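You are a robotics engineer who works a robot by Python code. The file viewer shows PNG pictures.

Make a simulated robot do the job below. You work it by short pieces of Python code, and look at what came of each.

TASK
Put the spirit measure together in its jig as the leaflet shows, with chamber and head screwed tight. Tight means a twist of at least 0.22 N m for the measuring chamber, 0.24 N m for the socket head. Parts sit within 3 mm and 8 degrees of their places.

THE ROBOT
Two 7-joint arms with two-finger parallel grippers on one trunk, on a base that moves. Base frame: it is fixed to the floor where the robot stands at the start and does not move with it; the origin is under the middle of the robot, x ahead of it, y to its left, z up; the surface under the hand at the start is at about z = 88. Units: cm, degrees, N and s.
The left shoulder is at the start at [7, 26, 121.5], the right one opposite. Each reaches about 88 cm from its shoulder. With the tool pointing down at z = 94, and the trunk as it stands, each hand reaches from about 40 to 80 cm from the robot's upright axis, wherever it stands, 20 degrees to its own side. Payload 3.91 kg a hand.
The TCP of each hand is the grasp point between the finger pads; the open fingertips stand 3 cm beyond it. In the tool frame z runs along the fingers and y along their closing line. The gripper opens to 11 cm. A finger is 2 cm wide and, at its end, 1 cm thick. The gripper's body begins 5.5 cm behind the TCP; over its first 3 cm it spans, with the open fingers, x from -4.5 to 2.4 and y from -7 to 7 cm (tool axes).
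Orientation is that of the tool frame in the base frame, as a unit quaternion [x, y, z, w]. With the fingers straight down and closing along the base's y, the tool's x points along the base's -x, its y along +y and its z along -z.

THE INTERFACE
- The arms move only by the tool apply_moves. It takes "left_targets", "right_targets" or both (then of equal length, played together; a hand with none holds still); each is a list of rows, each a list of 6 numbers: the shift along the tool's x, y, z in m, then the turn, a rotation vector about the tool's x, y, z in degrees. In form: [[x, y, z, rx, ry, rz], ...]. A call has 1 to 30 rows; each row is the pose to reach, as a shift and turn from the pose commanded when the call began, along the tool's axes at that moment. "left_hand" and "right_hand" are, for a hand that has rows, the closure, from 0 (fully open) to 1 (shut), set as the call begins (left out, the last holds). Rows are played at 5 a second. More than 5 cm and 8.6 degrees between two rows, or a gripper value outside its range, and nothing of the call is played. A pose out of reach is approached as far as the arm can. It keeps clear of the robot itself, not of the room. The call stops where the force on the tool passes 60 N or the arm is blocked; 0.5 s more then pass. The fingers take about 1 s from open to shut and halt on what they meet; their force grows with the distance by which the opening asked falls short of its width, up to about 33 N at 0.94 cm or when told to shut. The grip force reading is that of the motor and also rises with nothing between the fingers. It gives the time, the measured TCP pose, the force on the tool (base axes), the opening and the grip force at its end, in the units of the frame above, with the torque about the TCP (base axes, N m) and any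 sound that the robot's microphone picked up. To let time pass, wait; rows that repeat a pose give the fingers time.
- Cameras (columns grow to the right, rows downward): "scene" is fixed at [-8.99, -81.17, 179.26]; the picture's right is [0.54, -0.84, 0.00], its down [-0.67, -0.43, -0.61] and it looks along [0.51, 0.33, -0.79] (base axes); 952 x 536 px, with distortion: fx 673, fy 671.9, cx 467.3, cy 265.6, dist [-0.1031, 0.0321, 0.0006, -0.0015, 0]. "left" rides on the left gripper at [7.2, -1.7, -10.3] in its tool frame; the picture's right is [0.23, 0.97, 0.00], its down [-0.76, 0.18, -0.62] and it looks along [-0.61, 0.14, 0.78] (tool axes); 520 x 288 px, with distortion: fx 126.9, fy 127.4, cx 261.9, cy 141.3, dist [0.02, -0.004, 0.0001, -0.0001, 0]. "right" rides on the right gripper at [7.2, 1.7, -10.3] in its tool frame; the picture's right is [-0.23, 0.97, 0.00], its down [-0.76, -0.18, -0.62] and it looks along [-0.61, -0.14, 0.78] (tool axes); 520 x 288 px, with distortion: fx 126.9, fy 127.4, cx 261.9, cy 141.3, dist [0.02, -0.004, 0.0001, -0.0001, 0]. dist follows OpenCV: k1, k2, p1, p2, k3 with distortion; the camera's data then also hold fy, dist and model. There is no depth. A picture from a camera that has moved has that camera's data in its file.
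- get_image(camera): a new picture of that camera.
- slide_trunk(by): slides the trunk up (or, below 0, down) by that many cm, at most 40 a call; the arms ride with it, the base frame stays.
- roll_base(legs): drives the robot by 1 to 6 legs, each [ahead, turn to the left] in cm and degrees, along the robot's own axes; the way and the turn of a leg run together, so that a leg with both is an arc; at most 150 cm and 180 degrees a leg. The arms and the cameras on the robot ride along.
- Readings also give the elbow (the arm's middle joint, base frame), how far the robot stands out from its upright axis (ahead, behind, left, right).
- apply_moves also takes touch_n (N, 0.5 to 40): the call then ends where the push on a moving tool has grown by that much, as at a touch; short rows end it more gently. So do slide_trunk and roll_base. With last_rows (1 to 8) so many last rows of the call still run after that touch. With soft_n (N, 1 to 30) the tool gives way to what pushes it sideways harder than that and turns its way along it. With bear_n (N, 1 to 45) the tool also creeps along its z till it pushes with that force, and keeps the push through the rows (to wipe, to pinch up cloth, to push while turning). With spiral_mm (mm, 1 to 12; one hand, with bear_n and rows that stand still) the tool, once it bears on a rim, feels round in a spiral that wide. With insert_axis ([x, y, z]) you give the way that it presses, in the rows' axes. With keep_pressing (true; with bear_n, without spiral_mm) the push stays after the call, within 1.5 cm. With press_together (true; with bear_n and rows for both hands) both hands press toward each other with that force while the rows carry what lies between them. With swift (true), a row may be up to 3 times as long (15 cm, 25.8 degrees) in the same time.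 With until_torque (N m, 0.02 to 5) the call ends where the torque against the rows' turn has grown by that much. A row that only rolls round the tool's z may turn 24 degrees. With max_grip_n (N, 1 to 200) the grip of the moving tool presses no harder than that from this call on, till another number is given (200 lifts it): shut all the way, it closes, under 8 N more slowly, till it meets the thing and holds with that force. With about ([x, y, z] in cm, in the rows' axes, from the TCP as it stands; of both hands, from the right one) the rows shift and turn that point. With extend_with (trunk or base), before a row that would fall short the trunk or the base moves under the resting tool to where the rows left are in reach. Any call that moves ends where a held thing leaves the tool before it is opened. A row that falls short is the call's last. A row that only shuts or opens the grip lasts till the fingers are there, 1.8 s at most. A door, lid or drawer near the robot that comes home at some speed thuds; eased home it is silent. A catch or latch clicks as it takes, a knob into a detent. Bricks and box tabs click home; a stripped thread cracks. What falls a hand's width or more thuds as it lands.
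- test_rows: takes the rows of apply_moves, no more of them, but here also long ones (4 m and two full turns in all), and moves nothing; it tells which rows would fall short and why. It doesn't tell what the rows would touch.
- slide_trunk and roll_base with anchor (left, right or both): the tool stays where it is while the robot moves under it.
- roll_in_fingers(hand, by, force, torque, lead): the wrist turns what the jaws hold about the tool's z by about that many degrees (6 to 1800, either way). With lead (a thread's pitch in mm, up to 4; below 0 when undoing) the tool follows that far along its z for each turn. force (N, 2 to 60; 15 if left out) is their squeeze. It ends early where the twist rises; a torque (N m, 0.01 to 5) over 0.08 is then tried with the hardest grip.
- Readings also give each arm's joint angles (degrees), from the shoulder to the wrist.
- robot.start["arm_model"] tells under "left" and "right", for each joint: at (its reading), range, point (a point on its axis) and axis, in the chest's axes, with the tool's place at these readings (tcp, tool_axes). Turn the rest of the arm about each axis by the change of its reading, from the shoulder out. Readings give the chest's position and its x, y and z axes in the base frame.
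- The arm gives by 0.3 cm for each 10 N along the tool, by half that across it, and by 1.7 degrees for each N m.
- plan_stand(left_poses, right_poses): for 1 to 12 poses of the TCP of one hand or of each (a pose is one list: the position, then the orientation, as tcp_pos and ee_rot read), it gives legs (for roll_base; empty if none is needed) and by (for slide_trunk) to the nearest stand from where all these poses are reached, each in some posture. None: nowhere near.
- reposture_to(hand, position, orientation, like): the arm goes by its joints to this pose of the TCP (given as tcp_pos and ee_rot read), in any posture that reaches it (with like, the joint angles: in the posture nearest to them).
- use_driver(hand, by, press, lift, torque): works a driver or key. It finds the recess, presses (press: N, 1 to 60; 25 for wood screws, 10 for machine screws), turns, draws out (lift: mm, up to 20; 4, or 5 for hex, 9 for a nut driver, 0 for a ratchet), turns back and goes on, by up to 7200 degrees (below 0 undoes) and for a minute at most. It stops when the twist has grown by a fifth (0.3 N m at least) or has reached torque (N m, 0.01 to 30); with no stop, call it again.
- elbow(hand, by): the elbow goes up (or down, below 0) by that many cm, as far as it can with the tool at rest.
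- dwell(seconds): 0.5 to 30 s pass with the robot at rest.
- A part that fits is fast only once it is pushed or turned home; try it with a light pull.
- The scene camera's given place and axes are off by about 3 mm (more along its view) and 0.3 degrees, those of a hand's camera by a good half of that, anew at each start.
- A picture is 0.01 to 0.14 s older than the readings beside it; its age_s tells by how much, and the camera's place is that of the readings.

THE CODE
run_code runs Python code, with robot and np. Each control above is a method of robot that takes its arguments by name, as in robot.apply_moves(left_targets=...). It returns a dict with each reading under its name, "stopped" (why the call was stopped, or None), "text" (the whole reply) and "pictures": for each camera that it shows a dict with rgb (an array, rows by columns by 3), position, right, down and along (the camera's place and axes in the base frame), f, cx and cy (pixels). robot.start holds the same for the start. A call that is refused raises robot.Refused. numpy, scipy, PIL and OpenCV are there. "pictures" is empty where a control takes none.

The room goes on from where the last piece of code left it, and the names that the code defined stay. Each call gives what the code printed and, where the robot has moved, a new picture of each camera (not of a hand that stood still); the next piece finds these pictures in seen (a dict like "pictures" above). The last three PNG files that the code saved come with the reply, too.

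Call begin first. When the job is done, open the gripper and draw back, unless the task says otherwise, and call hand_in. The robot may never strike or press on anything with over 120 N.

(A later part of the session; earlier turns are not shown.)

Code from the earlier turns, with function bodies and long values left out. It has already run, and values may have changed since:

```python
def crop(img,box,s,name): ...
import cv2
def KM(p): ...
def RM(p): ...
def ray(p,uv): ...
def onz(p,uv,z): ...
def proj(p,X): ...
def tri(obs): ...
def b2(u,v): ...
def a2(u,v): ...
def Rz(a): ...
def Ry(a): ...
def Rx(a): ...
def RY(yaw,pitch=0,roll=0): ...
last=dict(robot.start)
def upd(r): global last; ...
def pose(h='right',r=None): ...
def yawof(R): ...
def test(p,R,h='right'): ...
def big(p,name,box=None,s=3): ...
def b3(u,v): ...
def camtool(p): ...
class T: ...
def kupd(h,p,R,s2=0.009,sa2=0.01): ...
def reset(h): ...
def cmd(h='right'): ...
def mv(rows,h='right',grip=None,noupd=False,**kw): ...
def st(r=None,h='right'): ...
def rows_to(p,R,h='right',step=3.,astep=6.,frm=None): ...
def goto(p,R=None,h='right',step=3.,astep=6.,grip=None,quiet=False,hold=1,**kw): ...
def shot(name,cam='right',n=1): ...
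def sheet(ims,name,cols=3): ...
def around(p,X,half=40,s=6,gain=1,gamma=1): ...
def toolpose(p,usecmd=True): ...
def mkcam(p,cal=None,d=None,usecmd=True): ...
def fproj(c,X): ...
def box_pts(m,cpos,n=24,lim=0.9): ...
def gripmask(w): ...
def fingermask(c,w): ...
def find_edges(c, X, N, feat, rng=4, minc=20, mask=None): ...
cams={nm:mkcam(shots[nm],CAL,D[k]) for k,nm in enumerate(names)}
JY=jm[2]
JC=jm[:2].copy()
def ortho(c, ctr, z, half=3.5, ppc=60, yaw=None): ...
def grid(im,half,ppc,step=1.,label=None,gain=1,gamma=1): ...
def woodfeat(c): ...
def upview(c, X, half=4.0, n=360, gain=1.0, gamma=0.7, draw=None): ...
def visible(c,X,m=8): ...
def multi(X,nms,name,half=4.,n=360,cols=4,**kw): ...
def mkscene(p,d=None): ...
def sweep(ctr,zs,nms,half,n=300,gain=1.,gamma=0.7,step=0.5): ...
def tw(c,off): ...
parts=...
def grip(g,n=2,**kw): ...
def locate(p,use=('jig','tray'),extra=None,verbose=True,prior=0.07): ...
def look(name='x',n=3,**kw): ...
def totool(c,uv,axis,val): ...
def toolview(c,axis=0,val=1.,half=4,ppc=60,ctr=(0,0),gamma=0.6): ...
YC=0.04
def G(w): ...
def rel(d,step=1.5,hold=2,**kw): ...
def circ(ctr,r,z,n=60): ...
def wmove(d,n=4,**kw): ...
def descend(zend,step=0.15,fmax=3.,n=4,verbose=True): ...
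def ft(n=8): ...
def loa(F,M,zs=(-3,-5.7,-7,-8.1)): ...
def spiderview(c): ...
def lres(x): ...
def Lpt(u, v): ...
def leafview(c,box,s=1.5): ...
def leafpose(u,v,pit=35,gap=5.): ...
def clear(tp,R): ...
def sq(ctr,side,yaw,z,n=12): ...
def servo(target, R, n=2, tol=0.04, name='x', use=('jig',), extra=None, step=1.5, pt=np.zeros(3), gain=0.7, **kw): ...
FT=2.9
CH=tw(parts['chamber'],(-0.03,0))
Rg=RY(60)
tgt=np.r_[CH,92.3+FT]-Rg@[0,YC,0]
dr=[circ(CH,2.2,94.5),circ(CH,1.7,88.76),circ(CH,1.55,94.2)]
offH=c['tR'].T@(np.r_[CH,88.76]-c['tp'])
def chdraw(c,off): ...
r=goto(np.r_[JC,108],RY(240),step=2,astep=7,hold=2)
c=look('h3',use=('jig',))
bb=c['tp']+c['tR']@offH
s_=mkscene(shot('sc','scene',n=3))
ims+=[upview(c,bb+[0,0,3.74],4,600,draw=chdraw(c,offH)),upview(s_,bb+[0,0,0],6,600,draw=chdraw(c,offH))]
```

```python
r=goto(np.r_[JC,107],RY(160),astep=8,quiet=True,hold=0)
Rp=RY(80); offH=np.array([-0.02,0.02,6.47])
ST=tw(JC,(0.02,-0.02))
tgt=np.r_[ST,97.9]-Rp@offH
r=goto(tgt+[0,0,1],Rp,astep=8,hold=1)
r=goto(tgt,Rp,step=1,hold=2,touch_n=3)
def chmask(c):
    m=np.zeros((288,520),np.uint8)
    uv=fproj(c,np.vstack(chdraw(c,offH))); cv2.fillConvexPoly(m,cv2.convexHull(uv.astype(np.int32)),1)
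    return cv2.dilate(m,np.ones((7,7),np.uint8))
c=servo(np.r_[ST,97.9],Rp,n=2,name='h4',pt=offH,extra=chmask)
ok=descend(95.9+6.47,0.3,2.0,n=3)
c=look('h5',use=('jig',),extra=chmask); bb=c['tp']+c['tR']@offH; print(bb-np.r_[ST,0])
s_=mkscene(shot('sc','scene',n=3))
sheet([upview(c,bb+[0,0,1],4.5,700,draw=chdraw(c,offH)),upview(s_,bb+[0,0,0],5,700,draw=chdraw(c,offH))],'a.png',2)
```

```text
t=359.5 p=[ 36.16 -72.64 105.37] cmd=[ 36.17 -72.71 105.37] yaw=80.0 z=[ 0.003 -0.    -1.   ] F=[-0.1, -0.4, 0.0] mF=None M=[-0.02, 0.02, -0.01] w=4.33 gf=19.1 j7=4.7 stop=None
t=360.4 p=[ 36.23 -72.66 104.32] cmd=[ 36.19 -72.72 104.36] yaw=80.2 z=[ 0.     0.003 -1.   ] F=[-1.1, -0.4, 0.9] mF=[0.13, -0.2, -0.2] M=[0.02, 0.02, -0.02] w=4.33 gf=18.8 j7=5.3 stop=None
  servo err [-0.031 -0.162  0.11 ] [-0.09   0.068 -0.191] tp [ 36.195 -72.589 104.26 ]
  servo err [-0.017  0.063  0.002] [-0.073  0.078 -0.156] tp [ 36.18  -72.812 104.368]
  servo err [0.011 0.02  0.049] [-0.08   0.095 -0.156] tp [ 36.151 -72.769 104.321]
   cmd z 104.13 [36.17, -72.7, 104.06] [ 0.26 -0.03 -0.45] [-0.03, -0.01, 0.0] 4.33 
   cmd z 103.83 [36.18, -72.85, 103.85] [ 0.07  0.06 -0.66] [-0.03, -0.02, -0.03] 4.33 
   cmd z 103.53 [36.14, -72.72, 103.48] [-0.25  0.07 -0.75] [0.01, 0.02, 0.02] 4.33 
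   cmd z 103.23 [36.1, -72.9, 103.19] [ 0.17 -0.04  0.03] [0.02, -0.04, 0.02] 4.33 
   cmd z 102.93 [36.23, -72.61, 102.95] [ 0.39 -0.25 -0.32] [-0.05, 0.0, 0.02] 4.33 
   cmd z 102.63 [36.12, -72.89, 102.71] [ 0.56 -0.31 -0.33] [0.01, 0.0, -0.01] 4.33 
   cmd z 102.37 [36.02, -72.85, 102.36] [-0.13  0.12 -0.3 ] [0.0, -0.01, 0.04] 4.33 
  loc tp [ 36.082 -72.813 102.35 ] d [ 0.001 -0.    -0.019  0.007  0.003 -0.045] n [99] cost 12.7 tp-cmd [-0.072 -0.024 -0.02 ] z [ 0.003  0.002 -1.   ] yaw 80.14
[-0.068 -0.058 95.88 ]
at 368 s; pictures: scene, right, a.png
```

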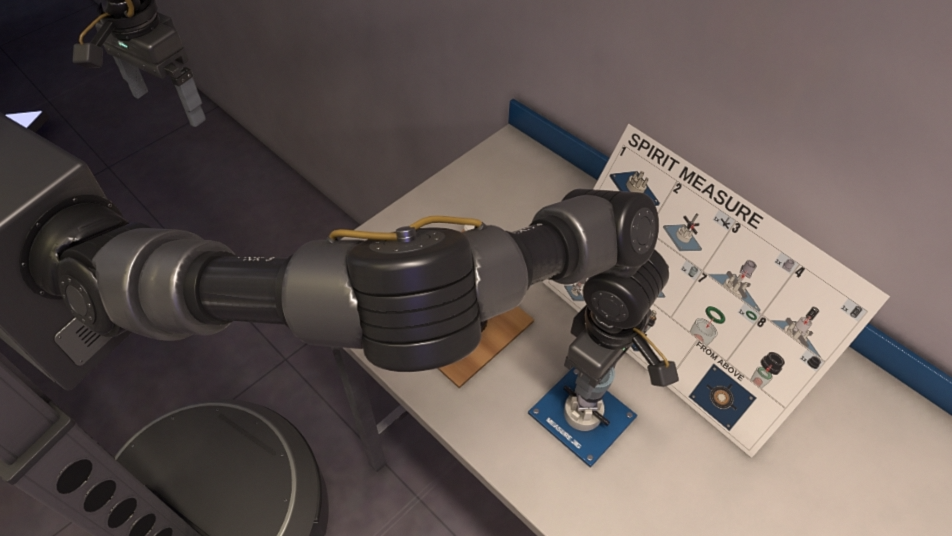

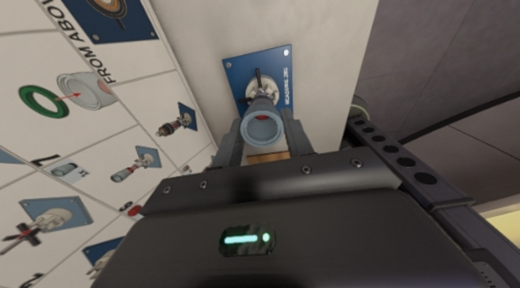

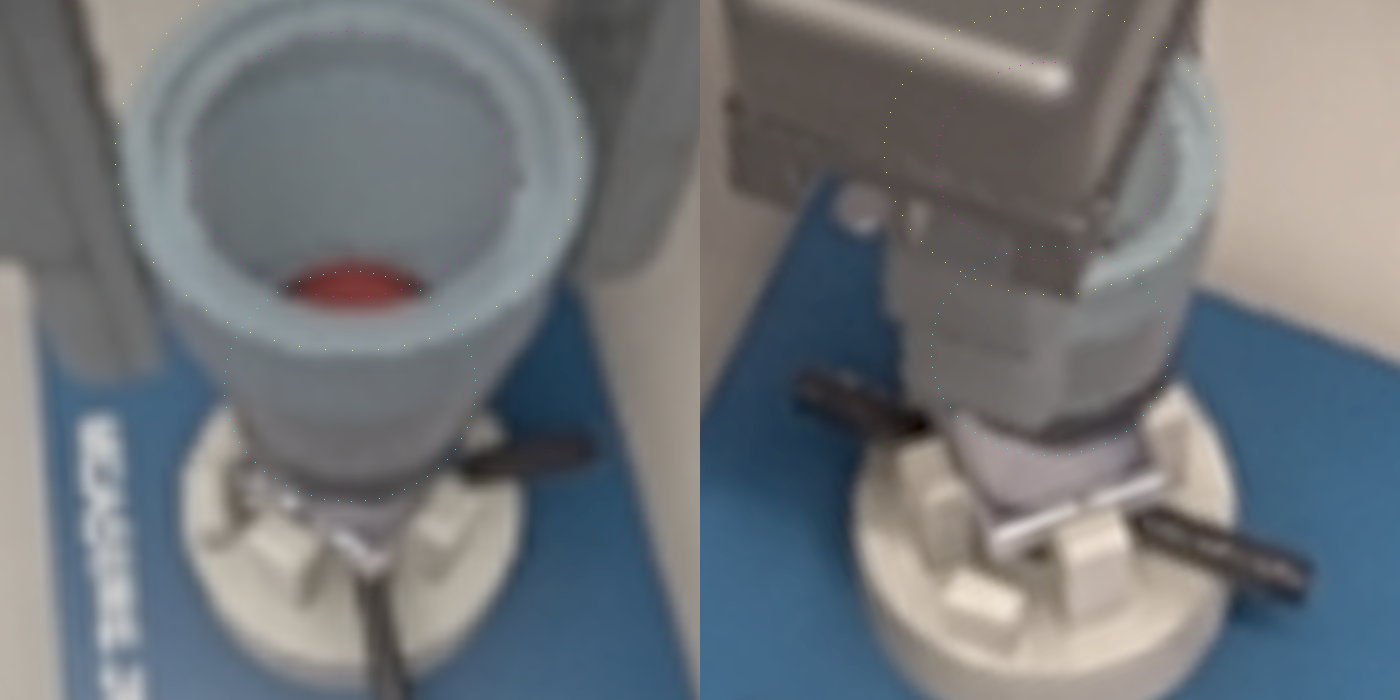

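```python
r=wmove([0.03,0.04,-0.15])
ok=descend(100.6,0.1,3.5)
c=look('h6',use=('jig',),extra=chmask); bb=c['tp']+c['tR']@offH; print(bb-np.r_[ST,0])
F,M,sM=ft(6); print(F,M,loa(F,M,(-6.5,)))
s_=mkscene(shot('sc','scene',n=3))
sheet([upview(c,bb+[0,0,1],4.5,700,draw=chdraw(c,offH)),upview(s_,bb+[0,0,0],5,700,draw=chdraw(c,offH))],'a.png',2)
```

```text
cmd z 102.12 [36.17, -72.66, 102.22] [0.16 0.05 0.13] [0.0, 0.01, -0.04] 4.33 
   cmd z 102.02 [36.07, -72.56, 101.97] [ 0.13 -0.18  0.06] [0.0, 0.0, 0.0] 4.33 
   cmd z 101.92 [36.07, -72.59, 101.92] [ 0.41  0.02 -0.46] [0.02, 0.01, 0.02] 4.33 
   cmd z 101.82 [36.2, -72.72, 101.86] [0.11 0.09 0.13] [0.02, 0.03, -0.01] 4.33 
   cmd z 101.72 [36.22, -72.76, 101.83] [-0.16  0.02  0.3 ] [0.04, 0.03, 0.0] 4.33 
   cmd z 101.62 [36.17, -72.76, 101.72] [-0.19  0.6  -0.43] [0.05, 0.01, 0.0] 4.33 
   cmd z 101.52 [36.17, -72.77, 101.69] [-0.83  0.43  0.07] [0.04, 0.02, -0.01] 4.33 
   cmd z 101.42 [36.16, -72.76, 101.68] [-0.25  0.3   2.82] [0.01, 0.01, 0.01] 4.33 
   cmd z 101.32 [36.16, -72.74, 101.67] [-0.45 -0.02  4.53] [-0.01, 0.06, 0.01] 4.33 
  loc tp [ 36.153 -72.705 101.605] d [-0.005 -0.029 -0.021 -0.002  0.004 -0.054] n [98] cost 11.3 tp-cmd [-0.031  0.044  0.285] z [ 0.002  0.    -1.   ] yaw 80.13
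[-0.008  0.038 95.135]
[-0.432  0.138  4.447] [-0.013  0.08   0.008] [array([-1.16, -0.48, -6.5 ])]
at 380 s; pictures: scene, right, a.png
```

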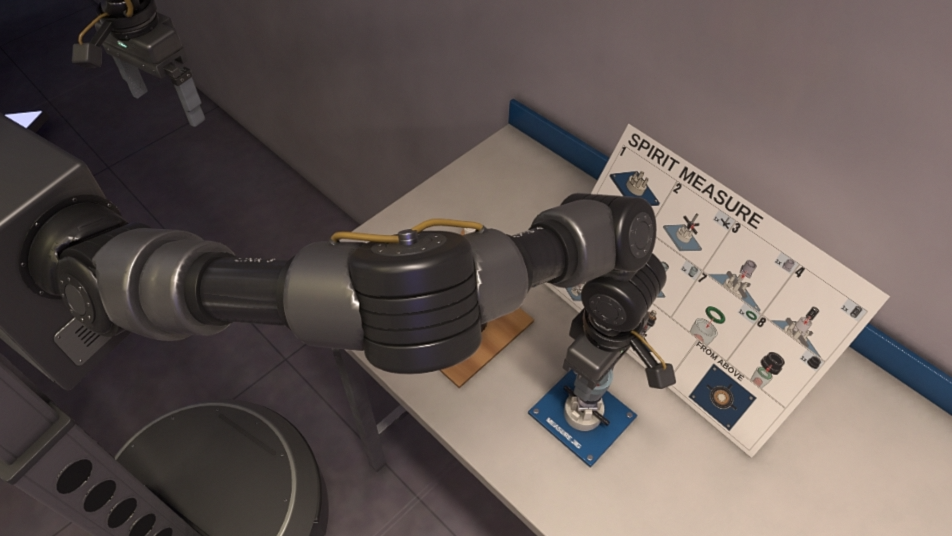

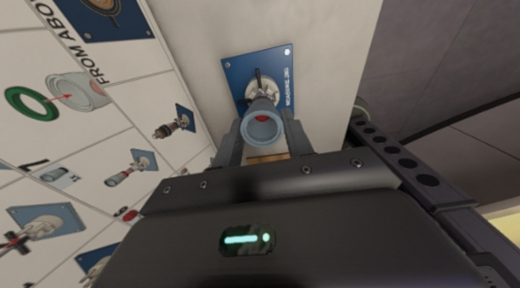

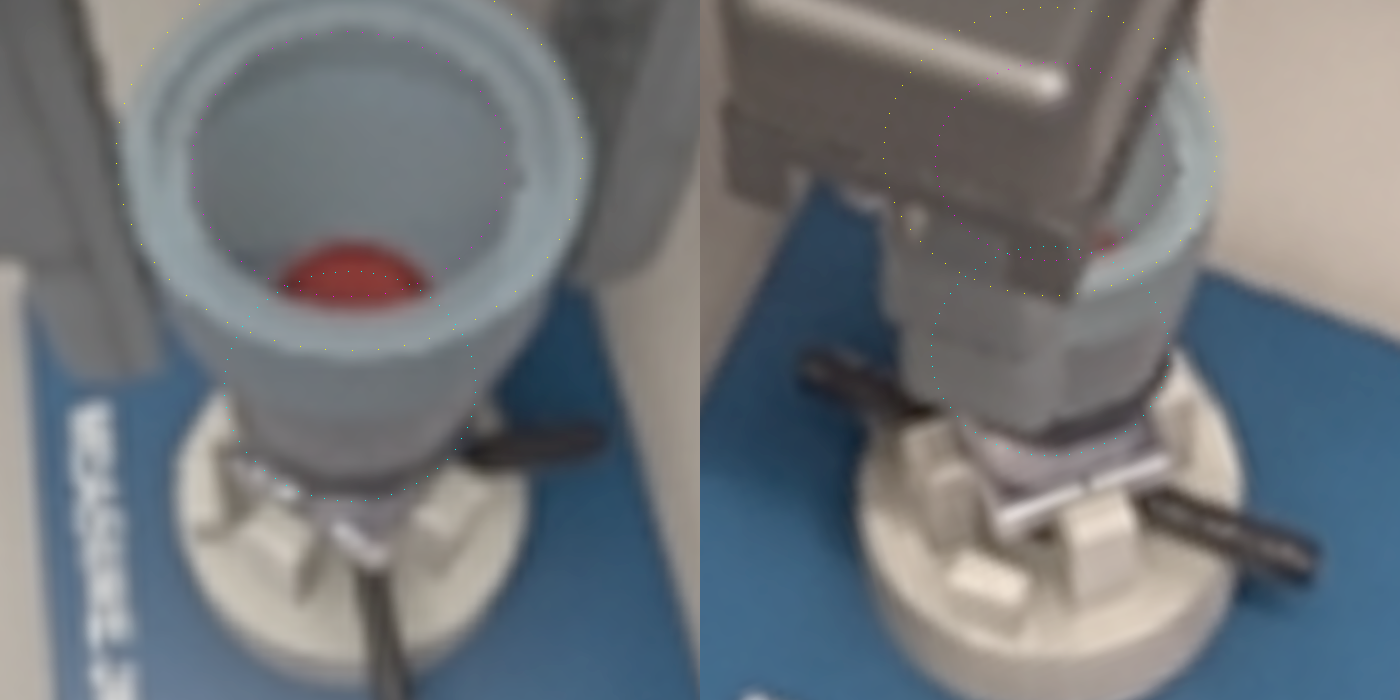

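```python
def probe(tag=''):
    F,M,sM=ft(5); c=look('x',use=('jig',),extra=chmask,verbose=False); bb=c['tp']+c['tR']@offH
    print(tag,'F',F,'M',M,'at',loa(F,M,(-6.5,))[0],'bottom',bb-np.r_[ST,0],'cmd',cmd()[0],'z',c['tR'][:,2],'yaw %.1f'%yawof(c['tR'])); return c
r=wmove([0,0,0.25]); r=wmove([-0.07,-0.03,0]); probe('up')
r=wmove([0,0,-0.25]); probe('down')
r=wmove([0,0,-0.1]); probe('down')
```

```text
up F [0.44  0.618 0.78 ] M [ 0.032 -0.058  0.006] at [ 2.63 -0.23 -6.5 ] bottom [-0.054 -0.017 95.133] cmd [ 36.115 -72.779 101.57 ] z [ 0.002  0.002 -1.   ] yaw 80.2
down F [-0.11  -0.02   4.534] M [-0.018  0.01  -0.   ] at [-0.06 -0.37 -6.5 ] bottom [-0.055  0.033 95.119] cmd [ 36.115 -72.779 101.32 ] z [ 0.002  0.    -1.   ] yaw 80.1
down F [-0.184 -0.168  6.37 ] M [-0.01   0.022  0.006] at [-0.16  0.02 -6.5 ] bottom [-0.046  0.049 95.115] cmd [ 36.115 -72.779 101.22 ] z [ 0.002 -0.001 -1.   ] yaw 80.2
at 391 s; pictures: scene
```

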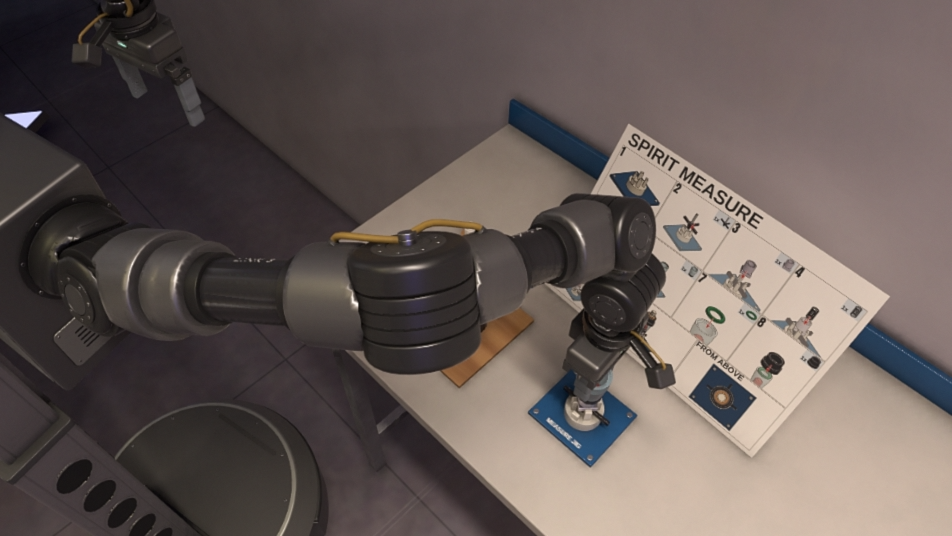

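```python
def snd(r): return [l for l in r['text'].split('\n') if l.startswith('heard')]
tot=0
def turn(deg,dz=0.,per=5.,hold=3,**kw):
    n=int(np.ceil(abs(deg)/per)); rows=[[0,0,dz/100*(i+1)/n,0,0,deg*(i+1)/n] for i in range(n)]
    y0=yawof(pose()[1])
    r=mv(rows+[rows[-1]]*hold,noupd=True,**kw)
    d=(y0-yawof(pose()[1])+180)%360-180
    print('turn %.1f'%d,'p',r['right_tcp_pos'],'cmdz %.2f'%cmd()[0][2],'F',r.get('right_mean force',r['right_ft_force']),'M',r['right_moment'],'w',r['right_grip_width'],'j7',r['right_joint angles'][6],r['stopped'] or '',snd(r) or '')
    return r,d
for i in range(7):
    r,d=turn(20,0.0,until_torque=0.15); tot+=d
    if r['stopped'] or abs(r['right_moment'][2])>0.15: break
print(tot); c=probe()
s_=mkscene(shot('sc','scene',n=3)); bb=c['tp']+c['tR']@offH
sheet([upview(c,bb+[0,0,1],4.5,700,draw=chdraw(c,offH)),upview(s_,bb+[0,0,0],5,700,draw=chdraw(c,offH))],'a.png',2)
```

```text
turn 20.0 p [36.17, -72.54, 101.55] cmdz 101.22 F [0.01, 0.41, 6.42] M [0.0, 0.07, 0.08] w 4.34 j7 25.0  
turn 20.0 p [36.17, -72.57, 101.54] cmdz 101.22 F [-0.55, 0.58, 6.22] M [0.03, 0.05, 0.07] w 4.34 j7 44.6  
turn 20.1 p [36.2, -72.52, 101.52] cmdz 101.22 F [-0.17, 0.12, 6.65] M [0.04, 0.03, 0.08] w 4.34 j7 65.2  
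turn 19.9 p [36.16, -72.58, 101.51] cmdz 101.22 F [0.92, 0.57, 4.77] M [0.09, -0.04, 0.05] w 4.34 j7 84.5  
turn 19.9 p [36.19, -72.58, 101.5] cmdz 101.22 F [0.58, 0.84, 4.57] M [0.07, -0.03, 0.03] w 4.34 j7 104.8  
turn 20.2 p [36.23, -72.67, 101.51] cmdz 101.22 F [0.29, 0.9, 4.3] M [0.15, -0.04, 0.03] w 4.34 j7 124.3  
turn 19.6 p [36.21, -72.71, 101.5] cmdz 101.22 F [0.94, 0.88, 4.38] M [0.11, -0.08, 0.05] w 4.34 j7 144.3  
139.7722079480914
 F [0.89  0.596 4.886] M [ 0.076 -0.072  0.04 ] at [ 0.4  0.6 -6.5] bottom [ 0.104 -0.08  94.921] cmd [ 36.115 -72.779 101.22 ] z [ 0.007 -0.004 -1.   ] yaw -59.6
at 404 s; pictures: scene, right, a.png
```

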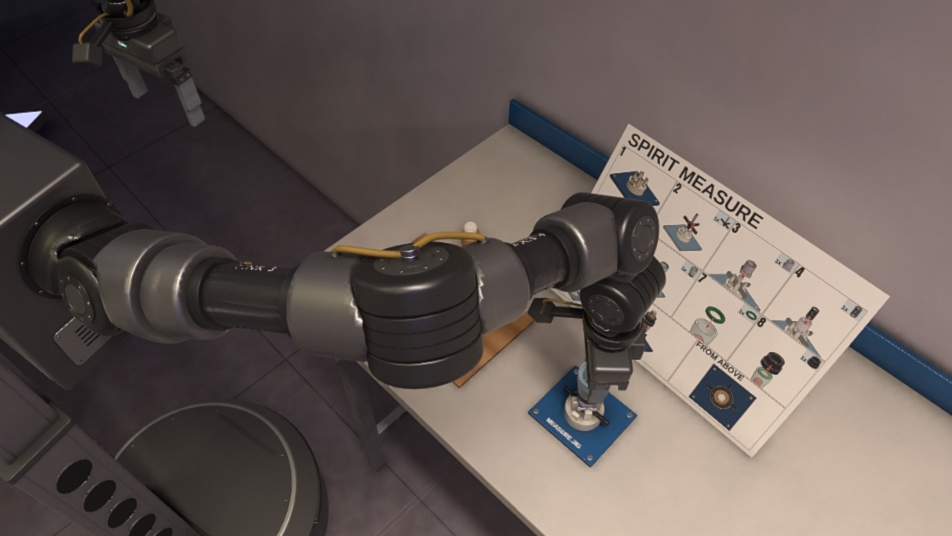

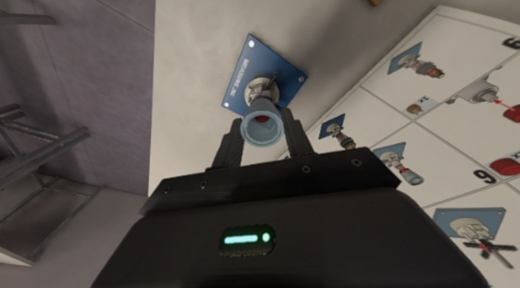

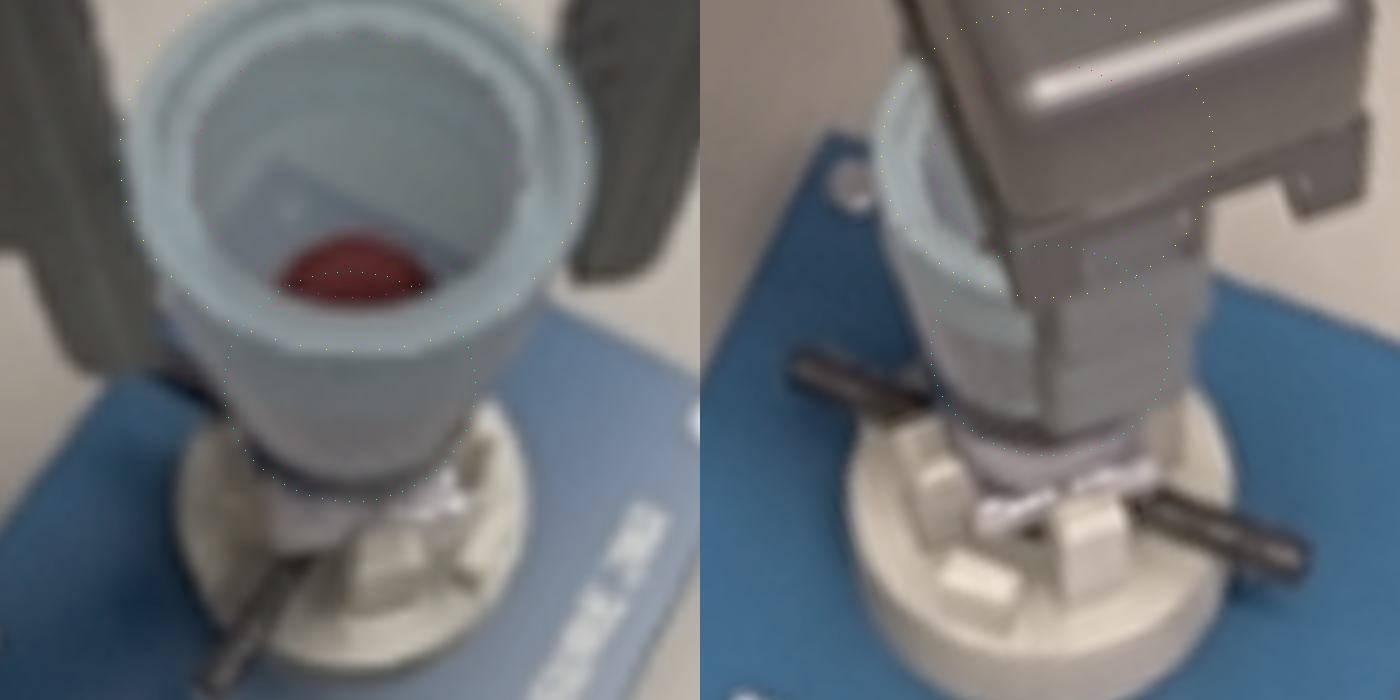

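```python
def spin(deg,per=12.):
    n=int(np.ceil(abs(deg)/per)); r=mv([[0,0,0,0,0,deg*(i+1)/n] for i in range(n)]+[[0,0,0,0,0,deg]]*2,noupd=True); return r
r=wmove([0,0,0.2]); st()
r=grip(G(5.8),6,noupd=True); st()
r=spin(-200); st()
c=look('x',use=('jig',),extra=chmask)
e=np.r_[ST,0]-(c['tp']+c['tR']@[0,0,1]); print(e)
ims=[upview(c,np.r_[JC,98],5,700,draw=[circ(ST,2.25,100.7),circ(ST,1.7,94.95)])]
r=grip(1.0,8,max_grip_n=12,noupd=True); st()
r=wmove([0,0,-0.15]); st()
for i in range(10):
    r,d=turn(20,0.012,until_torque=0.1); tot+=d
    if r['stopped'] or abs(r['right_moment'][2])>0.15: break
print(tot); c=probe()
s_=mkscene(shot('sc','scene',n=3)); bb=c['tp']+c['tR']@offH
sheet(ims+[upview(s_,np.r_[JC,95],5,700)],'a.png',2)
```

```text
t=405.3 p=[ 36.18 -72.65 101.62] cmd=[ 36.11 -72.78 101.42] yaw=-59.6 z=[ 0.007 -0.004 -1.   ] F=[1.7, 1.7, 1.5] mF=[2.07, 0.1, 1.27] M=[0.06, -0.13, 0.05] w=4.34 gf=18.1 j7=144.2 stop=None
t=407.3 p=[ 36.18 -72.71 101.42] cmd=[ 36.11 -72.78 101.42] yaw=-60.1 z=[ 0.002 -0.004 -1.   ] F=[0.0, 0.1, 0.0] mF=[0.72, 0.36, 0.63] M=[0.01, 0.01, 0.0] w=5.84 gf=0.0 j7=144.6 stop=None
t=411.5 p=[ 36.21 -72.69 101.45] cmd=[ 36.11 -72.78 101.42] yaw=140.1 z=[-0.002  0.001 -1.   ] F=[0.0, -0.5, 0.1] mF=[-0.05, -0.09, -0.14] M=[0.01, -0.01, -0.02] w=5.84 gf=0.0 j7=-28.5 stop=None
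  loc tp [ 36.043 -72.671 101.39 ] d [-0.048  0.056 -0.081  0.006  0.011 -0.064] n [102] cost 9.6 tp-cmd [-0.071  0.108 -0.03 ] z [-0.002 -0.001 -1.   ] yaw 140.07
[   0.115   -0.046 -100.39 ]
t=414.5 p=[ 36.22 -72.72 101.47] cmd=[ 36.11 -72.78 101.42] yaw=140.1 z=[-0.002  0.001 -1.   ] F=[0.0, 1.1, 0.7] mF=[-0.01, 0.06, 0.0] M=[0.03, 0.02, -0.04] w=4.36 gf=9.9 j7=-28.6 stop=None
t=415.4 p=[ 36.22 -72.89 101.43] cmd=[ 36.11 -72.78 101.27] yaw=140.1 z=[-0.002  0.001 -1.   ] F=[1.1, -0.1, 1.6] mF=[0.08, -0.13, 1.72] M=[0.01, 0.01, 0.02] w=4.36 gf=10.1 j7=-28.6 stop=None
turn 20.0 p [36.09, -72.78, 101.52] cmdz 101.26 F [-0.09, 0.11, 3.12] M [-0.02, 0.05, 0.04] w 4.36 j7 -12.1  
turn 20.2 p [36.11, -72.76, 101.51] cmdz 101.25 F [0.2, 0.27, 2.46] M [0.02, -0.01, 0.06] w 4.36 j7 4.5  
turn 20.0 p [36.1, -72.77, 101.49] cmdz 101.23 F [-0.92, 0.63, 3.09] M [-0.01, 0.11, 0.02] w 4.36 j7 21.2  
turn 19.9 p [36.05, -72.69, 101.48] cmdz 101.22 F [-0.08, 0.64, 3.37] M [0.01, 0.02, 0.04] w 4.36 j7 37.9  
turn 20.2 p [36.05, -72.66, 101.46] cmdz 101.21 F [0.05, -0.46, 3.45] M [-0.04, 0.0, 0.01] w 4.36 j7 55.7  
turn 19.8 p [36.04, -72.67, 101.45] cmdz 101.20 F [-0.24, 0.35, 2.45] M [0.02, 0.04, 0.05] w 4.36 j7 72.5  
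turn 20.3 p [36.06, -72.66, 101.39] cmdz 101.19 F [0.47, 0.21, 3.03] M [0.04, 0.0, 0.05] w 4.36 j7 90.3  
turn 19.8 p [36.15, -72.73, 101.33] cmdz 101.17 F [0.08, 0.34, 2.59] M [0.07, 0.0, 0.05] w 4.36 j7 107.7  
turn 20.0 p [36.12, -72.75, 101.33] cmdz 101.16 F [1.4, 1.33, 1.35] M [0.12, -0.09, 0.02] w 4.36 j7 125.4  
turn 20.1 p [36.16, -72.76, 101.31] cmdz 101.15 F [0.18, 0.04, 1.34] M [0.0, -0.01, 0.03] w 4.36 j7 143.9  
339.8956540385574
 F [-0.388  0.288  0.828] M [0.004 0.018 0.022] at [ 1.7  -0.66 -6.5 ] bottom [ 0.077 -0.052 94.714] cmd [ 36.115 -72.779 101.15 ] z [-0.001  0.004 -1.   ] yaw -60.0
at 433 s; pictures: scene, a.png
```

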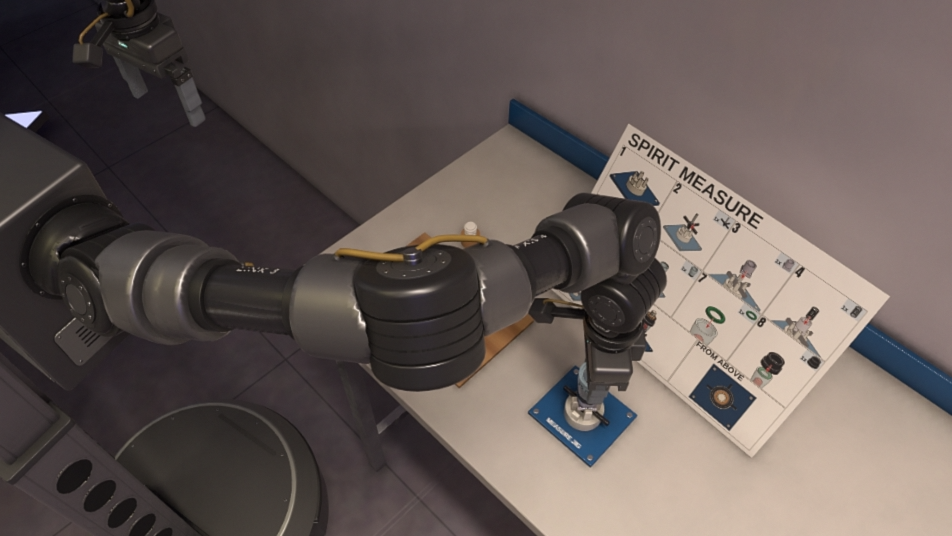

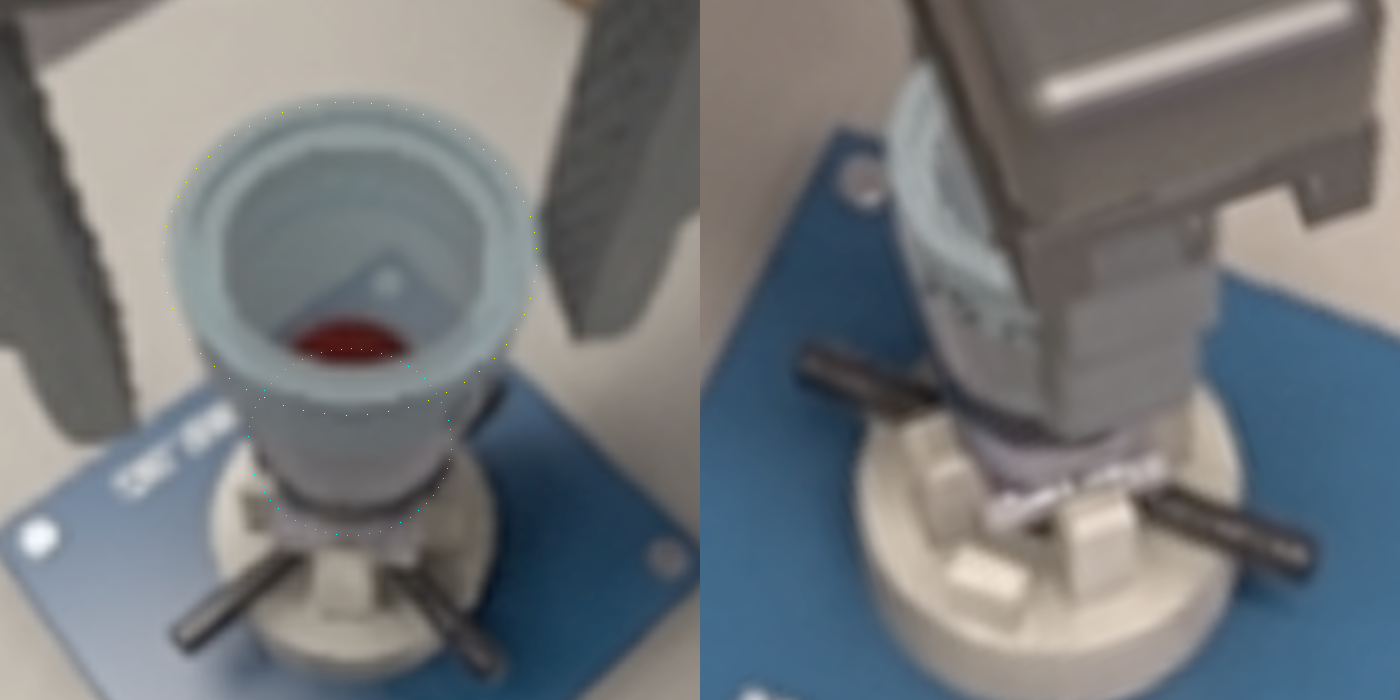

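```python
def stroke(w,gf=12,pre=0.15,dz=0.018,n=10,back=200,th=0.1):
    global tot
    r=wmove([0,0,0.05])
    r=grip(G(w),6,noupd=True)
    r=spin(-back); st()
    r=grip(1.0,8,max_grip_n=gf,noupd=True)
    r=wmove([0,0,-pre]); st()
    for i in range(n):
        r,d=turn(20,dz,until_torque=th); tot+=d
        if r['stopped'] or abs(r['right_moment'][2])>0.14: break
    print('total',tot); return r
r=stroke(5.8)
c=probe()
```

```text
t=439.7 p=[ 36.15 -72.66 101.35] cmd=[ 36.11 -72.78 101.2 ] yaw=140.2 z=[ 0. -0. -1.] F=[0.1, 0.3, -0.1] mF=[-0.29, -0.21, 0.16] M=[-0.01, 0.03, 0.01] w=5.85 gf=0.0 j7=-29.1 stop=None
t=443.6 p=[ 36.05 -72.69 101.32] cmd=[ 36.11 -72.78 101.05] yaw=140.2 z=[ 0. -0. -1.] F=[-0.3, 0.3, 2.2] mF=[0.02, 0.32, 2.44] M=[-0.02, 0.02, 0.0] w=4.41 gf=9.7 j7=-29.1 stop=None
turn 20.1 p [36.07, -72.65, 101.31] cmdz 101.03 F [-0.08, 0.47, 2.78] M [-0.01, 0.02, 0.05] w 4.41 j7 -12.6  
turn 20.2 p [36.08, -72.68, 101.28] cmdz 101.01 F [-0.7, 0.11, 4.34] M [0.0, 0.07, 0.04] w 4.41 j7 5.1  
turn 19.6 p [36.04, -72.71, 101.19] cmdz 101.00 F [0.09, 0.17, 4.78] M [0.03, 0.01, 0.03] w 4.41 j7 21.5  
turn 20.5 p [36.06, -72.71, 101.18] cmdz 100.98 F [-0.4, 0.48, 3.18] M [-0.02, -0.01, 0.05] w 4.41 j7 38.5  
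turn 19.5 p [36.08, -72.73, 101.17] cmdz 100.96 F [-0.74, 1.59, 3.47] M [0.05, 0.07, 0.06] w 4.41 j7 55.0  
turn 20.4 p [36.06, -72.69, 101.15] cmdz 100.94 F [-0.06, 0.3, 4.3] M [0.0, 0.03, 0.02] w 4.41 j7 72.6  
turn 20.0 p [36.11, -72.69, 101.28] cmdz 100.92 F [0.26, 0.95, 5.01] M [0.08, -0.02, 0.03] w 4.41 j7 90.0  
turn 19.6 p [36.11, -72.72, 101.25] cmdz 100.91 F [1.35, 1.14, 4.62] M [0.07, -0.03, 0.02] w 4.41 j7 108.2  
turn 20.4 p [36.15, -72.7, 101.24] cmdz 100.89 F [0.21, -0.13, 4.36] M [-0.02, 0.0, 0.05] w 4.41 j7 126.5  
turn 20.0 p [36.16, -72.61, 101.14] cmdz 100.87 F [0.38, 0.64, 2.71] M [0.04, -0.02, -0.01] w 4.41 j7 144.6  
total 540.2259207843874
 F [0.308 0.266 2.64 ] M [ 0.014 -0.024  0.044] at [ 0.31 -0.31 -6.5 ] bottom [ 0.045 -0.069 94.528] cmd [ 36.115 -72.779 100.87 ] z [-0.002  0.    -1.   ] yaw -60.1
at 462 s; pictures: scene
```

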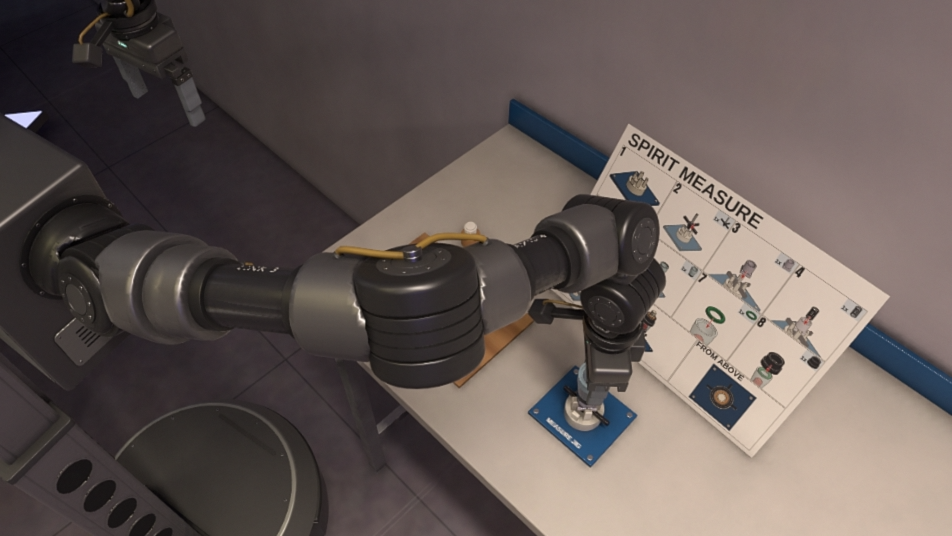

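```python
r=stroke(5.8,pre=0.12,dz=0.015)
c=probe()
s_=mkscene(shot('sc','scene',n=3))
sheet([upview(c,np.r_[JC,97],5,700),upview(s_,np.r_[JC,95],5,700)],'a.png',2)
```

```text
t=468.1 p=[ 36.32 -72.71 100.99] cmd=[ 36.11 -72.78 100.92] yaw=140.2 z=[ 0.001  0.002 -1.   ] F=[0.0, -0.3, 0.6] mF=[0.65, -0.11, -0.11] M=[0.03, -0.03, 0.0] w=5.82 gf=0.0 j7=-28.7 stop=None
t=472.0 p=[ 36.07 -72.71 100.93] cmd=[ 36.11 -72.78 100.8 ] yaw=140.2 z=[-0.001  0.003 -1.   ] F=[0.3, -0.5, 2.8] mF=[-0.31, -0.25, 2.46] M=[-0.04, -0.01, -0.01] w=4.33 gf=10.0 j7=-28.8 stop=None
turn 20.2 p [36.09, -72.71, 100.92] cmdz 100.79 F [-0.11, 0.04, 0.48] M [-0.07, 0.04, 0.06] w 4.33 j7 -12.1  
turn 20.0 p [36.11, -72.74, 100.9] cmdz 100.77 F [0.17, 0.47, 1.01] M [0.01, 0.01, 0.05] w 4.33 j7 4.4  
turn 20.0 p [36.09, -72.73, 100.89] cmdz 100.76 F [0.02, 0.24, 0.87] M [-0.01, 0.01, 0.03] w 4.33 j7 21.0  
turn 20.0 p [36.04, -72.64, 100.9] cmdz 100.74 F [-0.18, 0.55, 0.45] M [0.02, 0.02, 0.04] w 4.32 j7 37.9  
turn 20.1 p [36.01, -72.64, 100.89] cmdz 100.73 F [-0.41, 0.65, 1.09] M [0.01, 0.02, 0.03] w 4.31 j7 55.6  
turn 19.8 p [36.01, -72.78, 100.86] cmdz 100.71 F [-0.41, 0.51, 0.82] M [0.04, 0.04, 0.03] w 4.31 j7 72.6  
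turn 19.8 p [36.02, -72.76, 100.85] cmdz 100.70 F [-0.08, 0.5, 0.81] M [0.07, 0.06, 0.02] w 4.31 j7 89.8  
turn 19.9 p [36.16, -72.7, 100.9] cmdz 100.68 F [-0.44, 1.93, 0.41] M [0.11, -0.01, 0.05] w 4.31 j7 107.4  
turn 20.1 p [36.16, -72.69, 100.88] cmdz 100.67 F [-0.1, 0.3, 2.23] M [0.02, 0.03, 0.06] w 4.31 j7 125.4  
turn 20.2 p [36.18, -72.69, 100.87] cmdz 100.65 F [0.66, 1.07, 0.88] M [0.08, -0.08, 0.04] w 4.31 j7 144.0  
total 740.4569579711476
 F [0.508 1.056 0.604] M [ 0.074 -0.06   0.05 ] at [ 4.91  0.67 -6.5 ] bottom [ 0.09  -0.08  94.193] cmd [ 36.115 -72.779 100.65 ] z [ 0.001  0.001 -1.   ] yaw -59.9
at 490 s; pictures: scene, right, a.png
```

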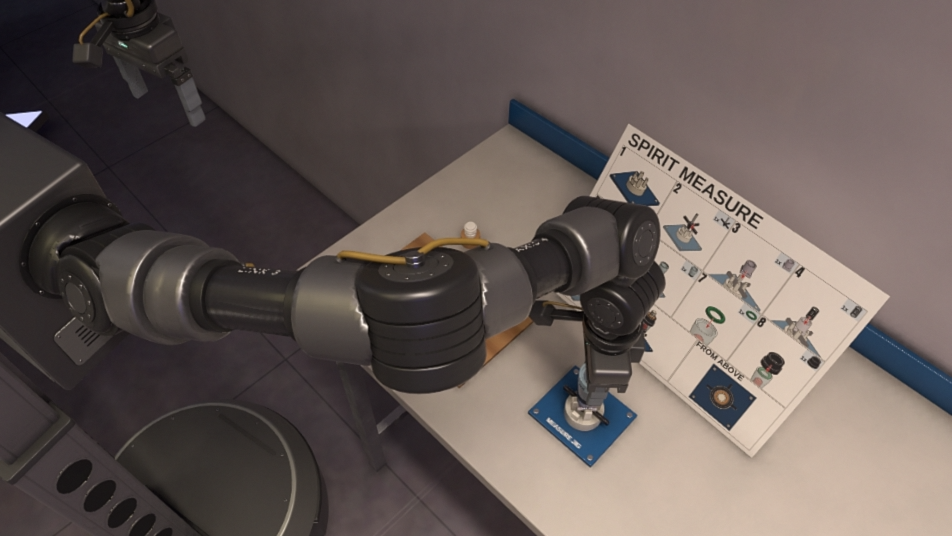

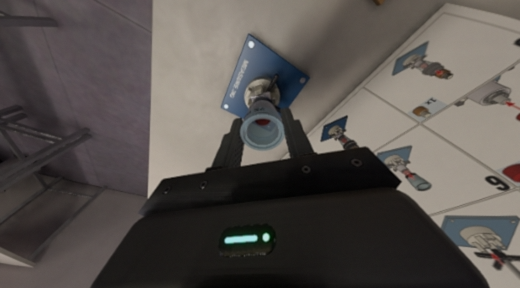

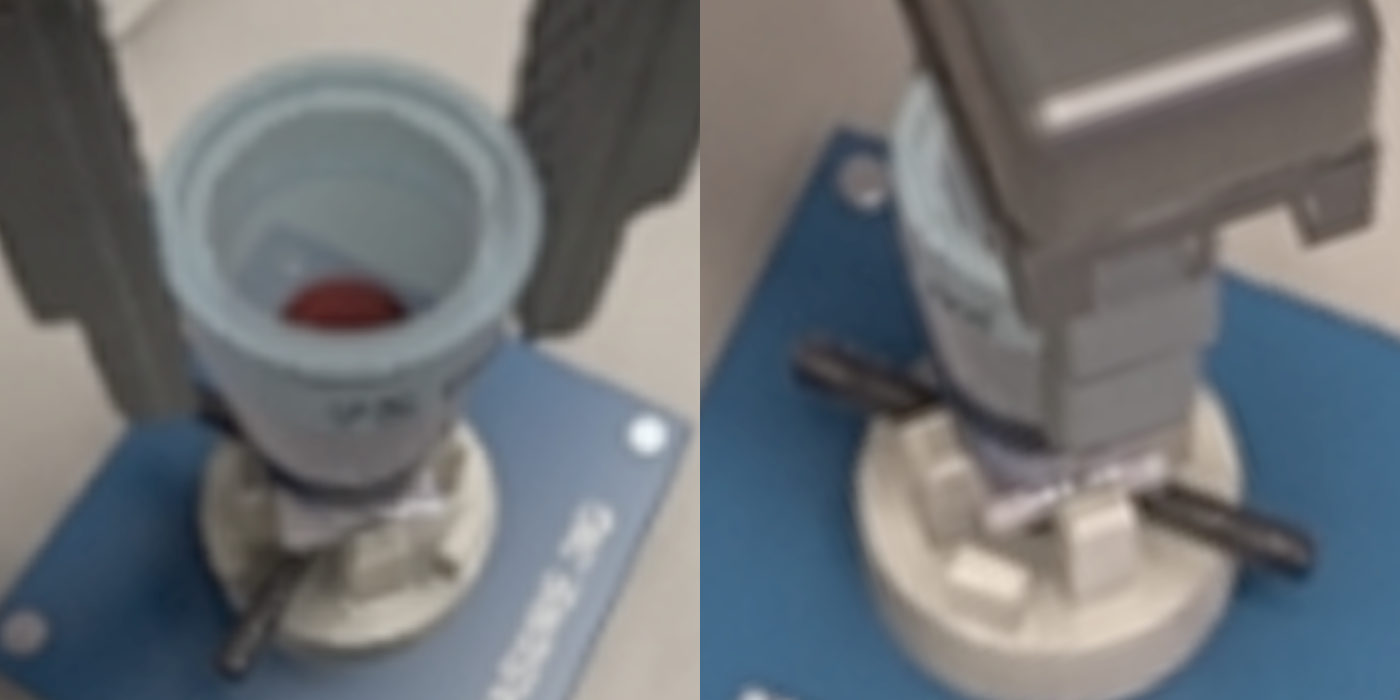

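```python
pgrip=cmd()
r=wmove([0,0,0.05]); r=grip(G(6),6,noupd=True)
r=spin(-137); 
r=rel([0,0,5],quiet=True)
r=goto(np.r_[JC+[1.2,3],105.2],RY(77,40),astep=8,hold=2); c3=look('a3',use=('jig',))
def chdr(zb): return [circ(ST,2.25,zb+5.74),circ(ST,1.62,zb),circ(ST,1.65,zb+1.0),sq(JC,2.6,JY+45,92.36)]
s_=mkscene(shot('sc','scene',n=3))
sheet([upview(c3,np.r_[JC,96.5],5.5,900,draw=chdr(94.5)),upview(s_,np.r_[JC,95],5,900,draw=chdr(94.5))],'a.png',2)
```

```text
t=499.0 p=[ 37.28 -69.64 105.35] cmd=[ 37.29 -69.65 105.33] yaw=77.1 z=[ 0.145  0.625 -0.767] F=[0.0, -0.9, 0.1] mF=[0.35, -0.06, 0.19] M=[0.04, 0.01, 0.01] w=6.02 gf=0.1 j7=18.9 stop=None
  loc tp [ 37.325 -69.651 105.371] d [ 0.018 -0.038  0.037 -0.01  -0.012  0.013] n [33] cost 1.0 tp-cmd [ 0.035 -0.003  0.044] z [ 0.146  0.623 -0.768] yaw 77.01
at 499 s; pictures: scene, right, a.png
```

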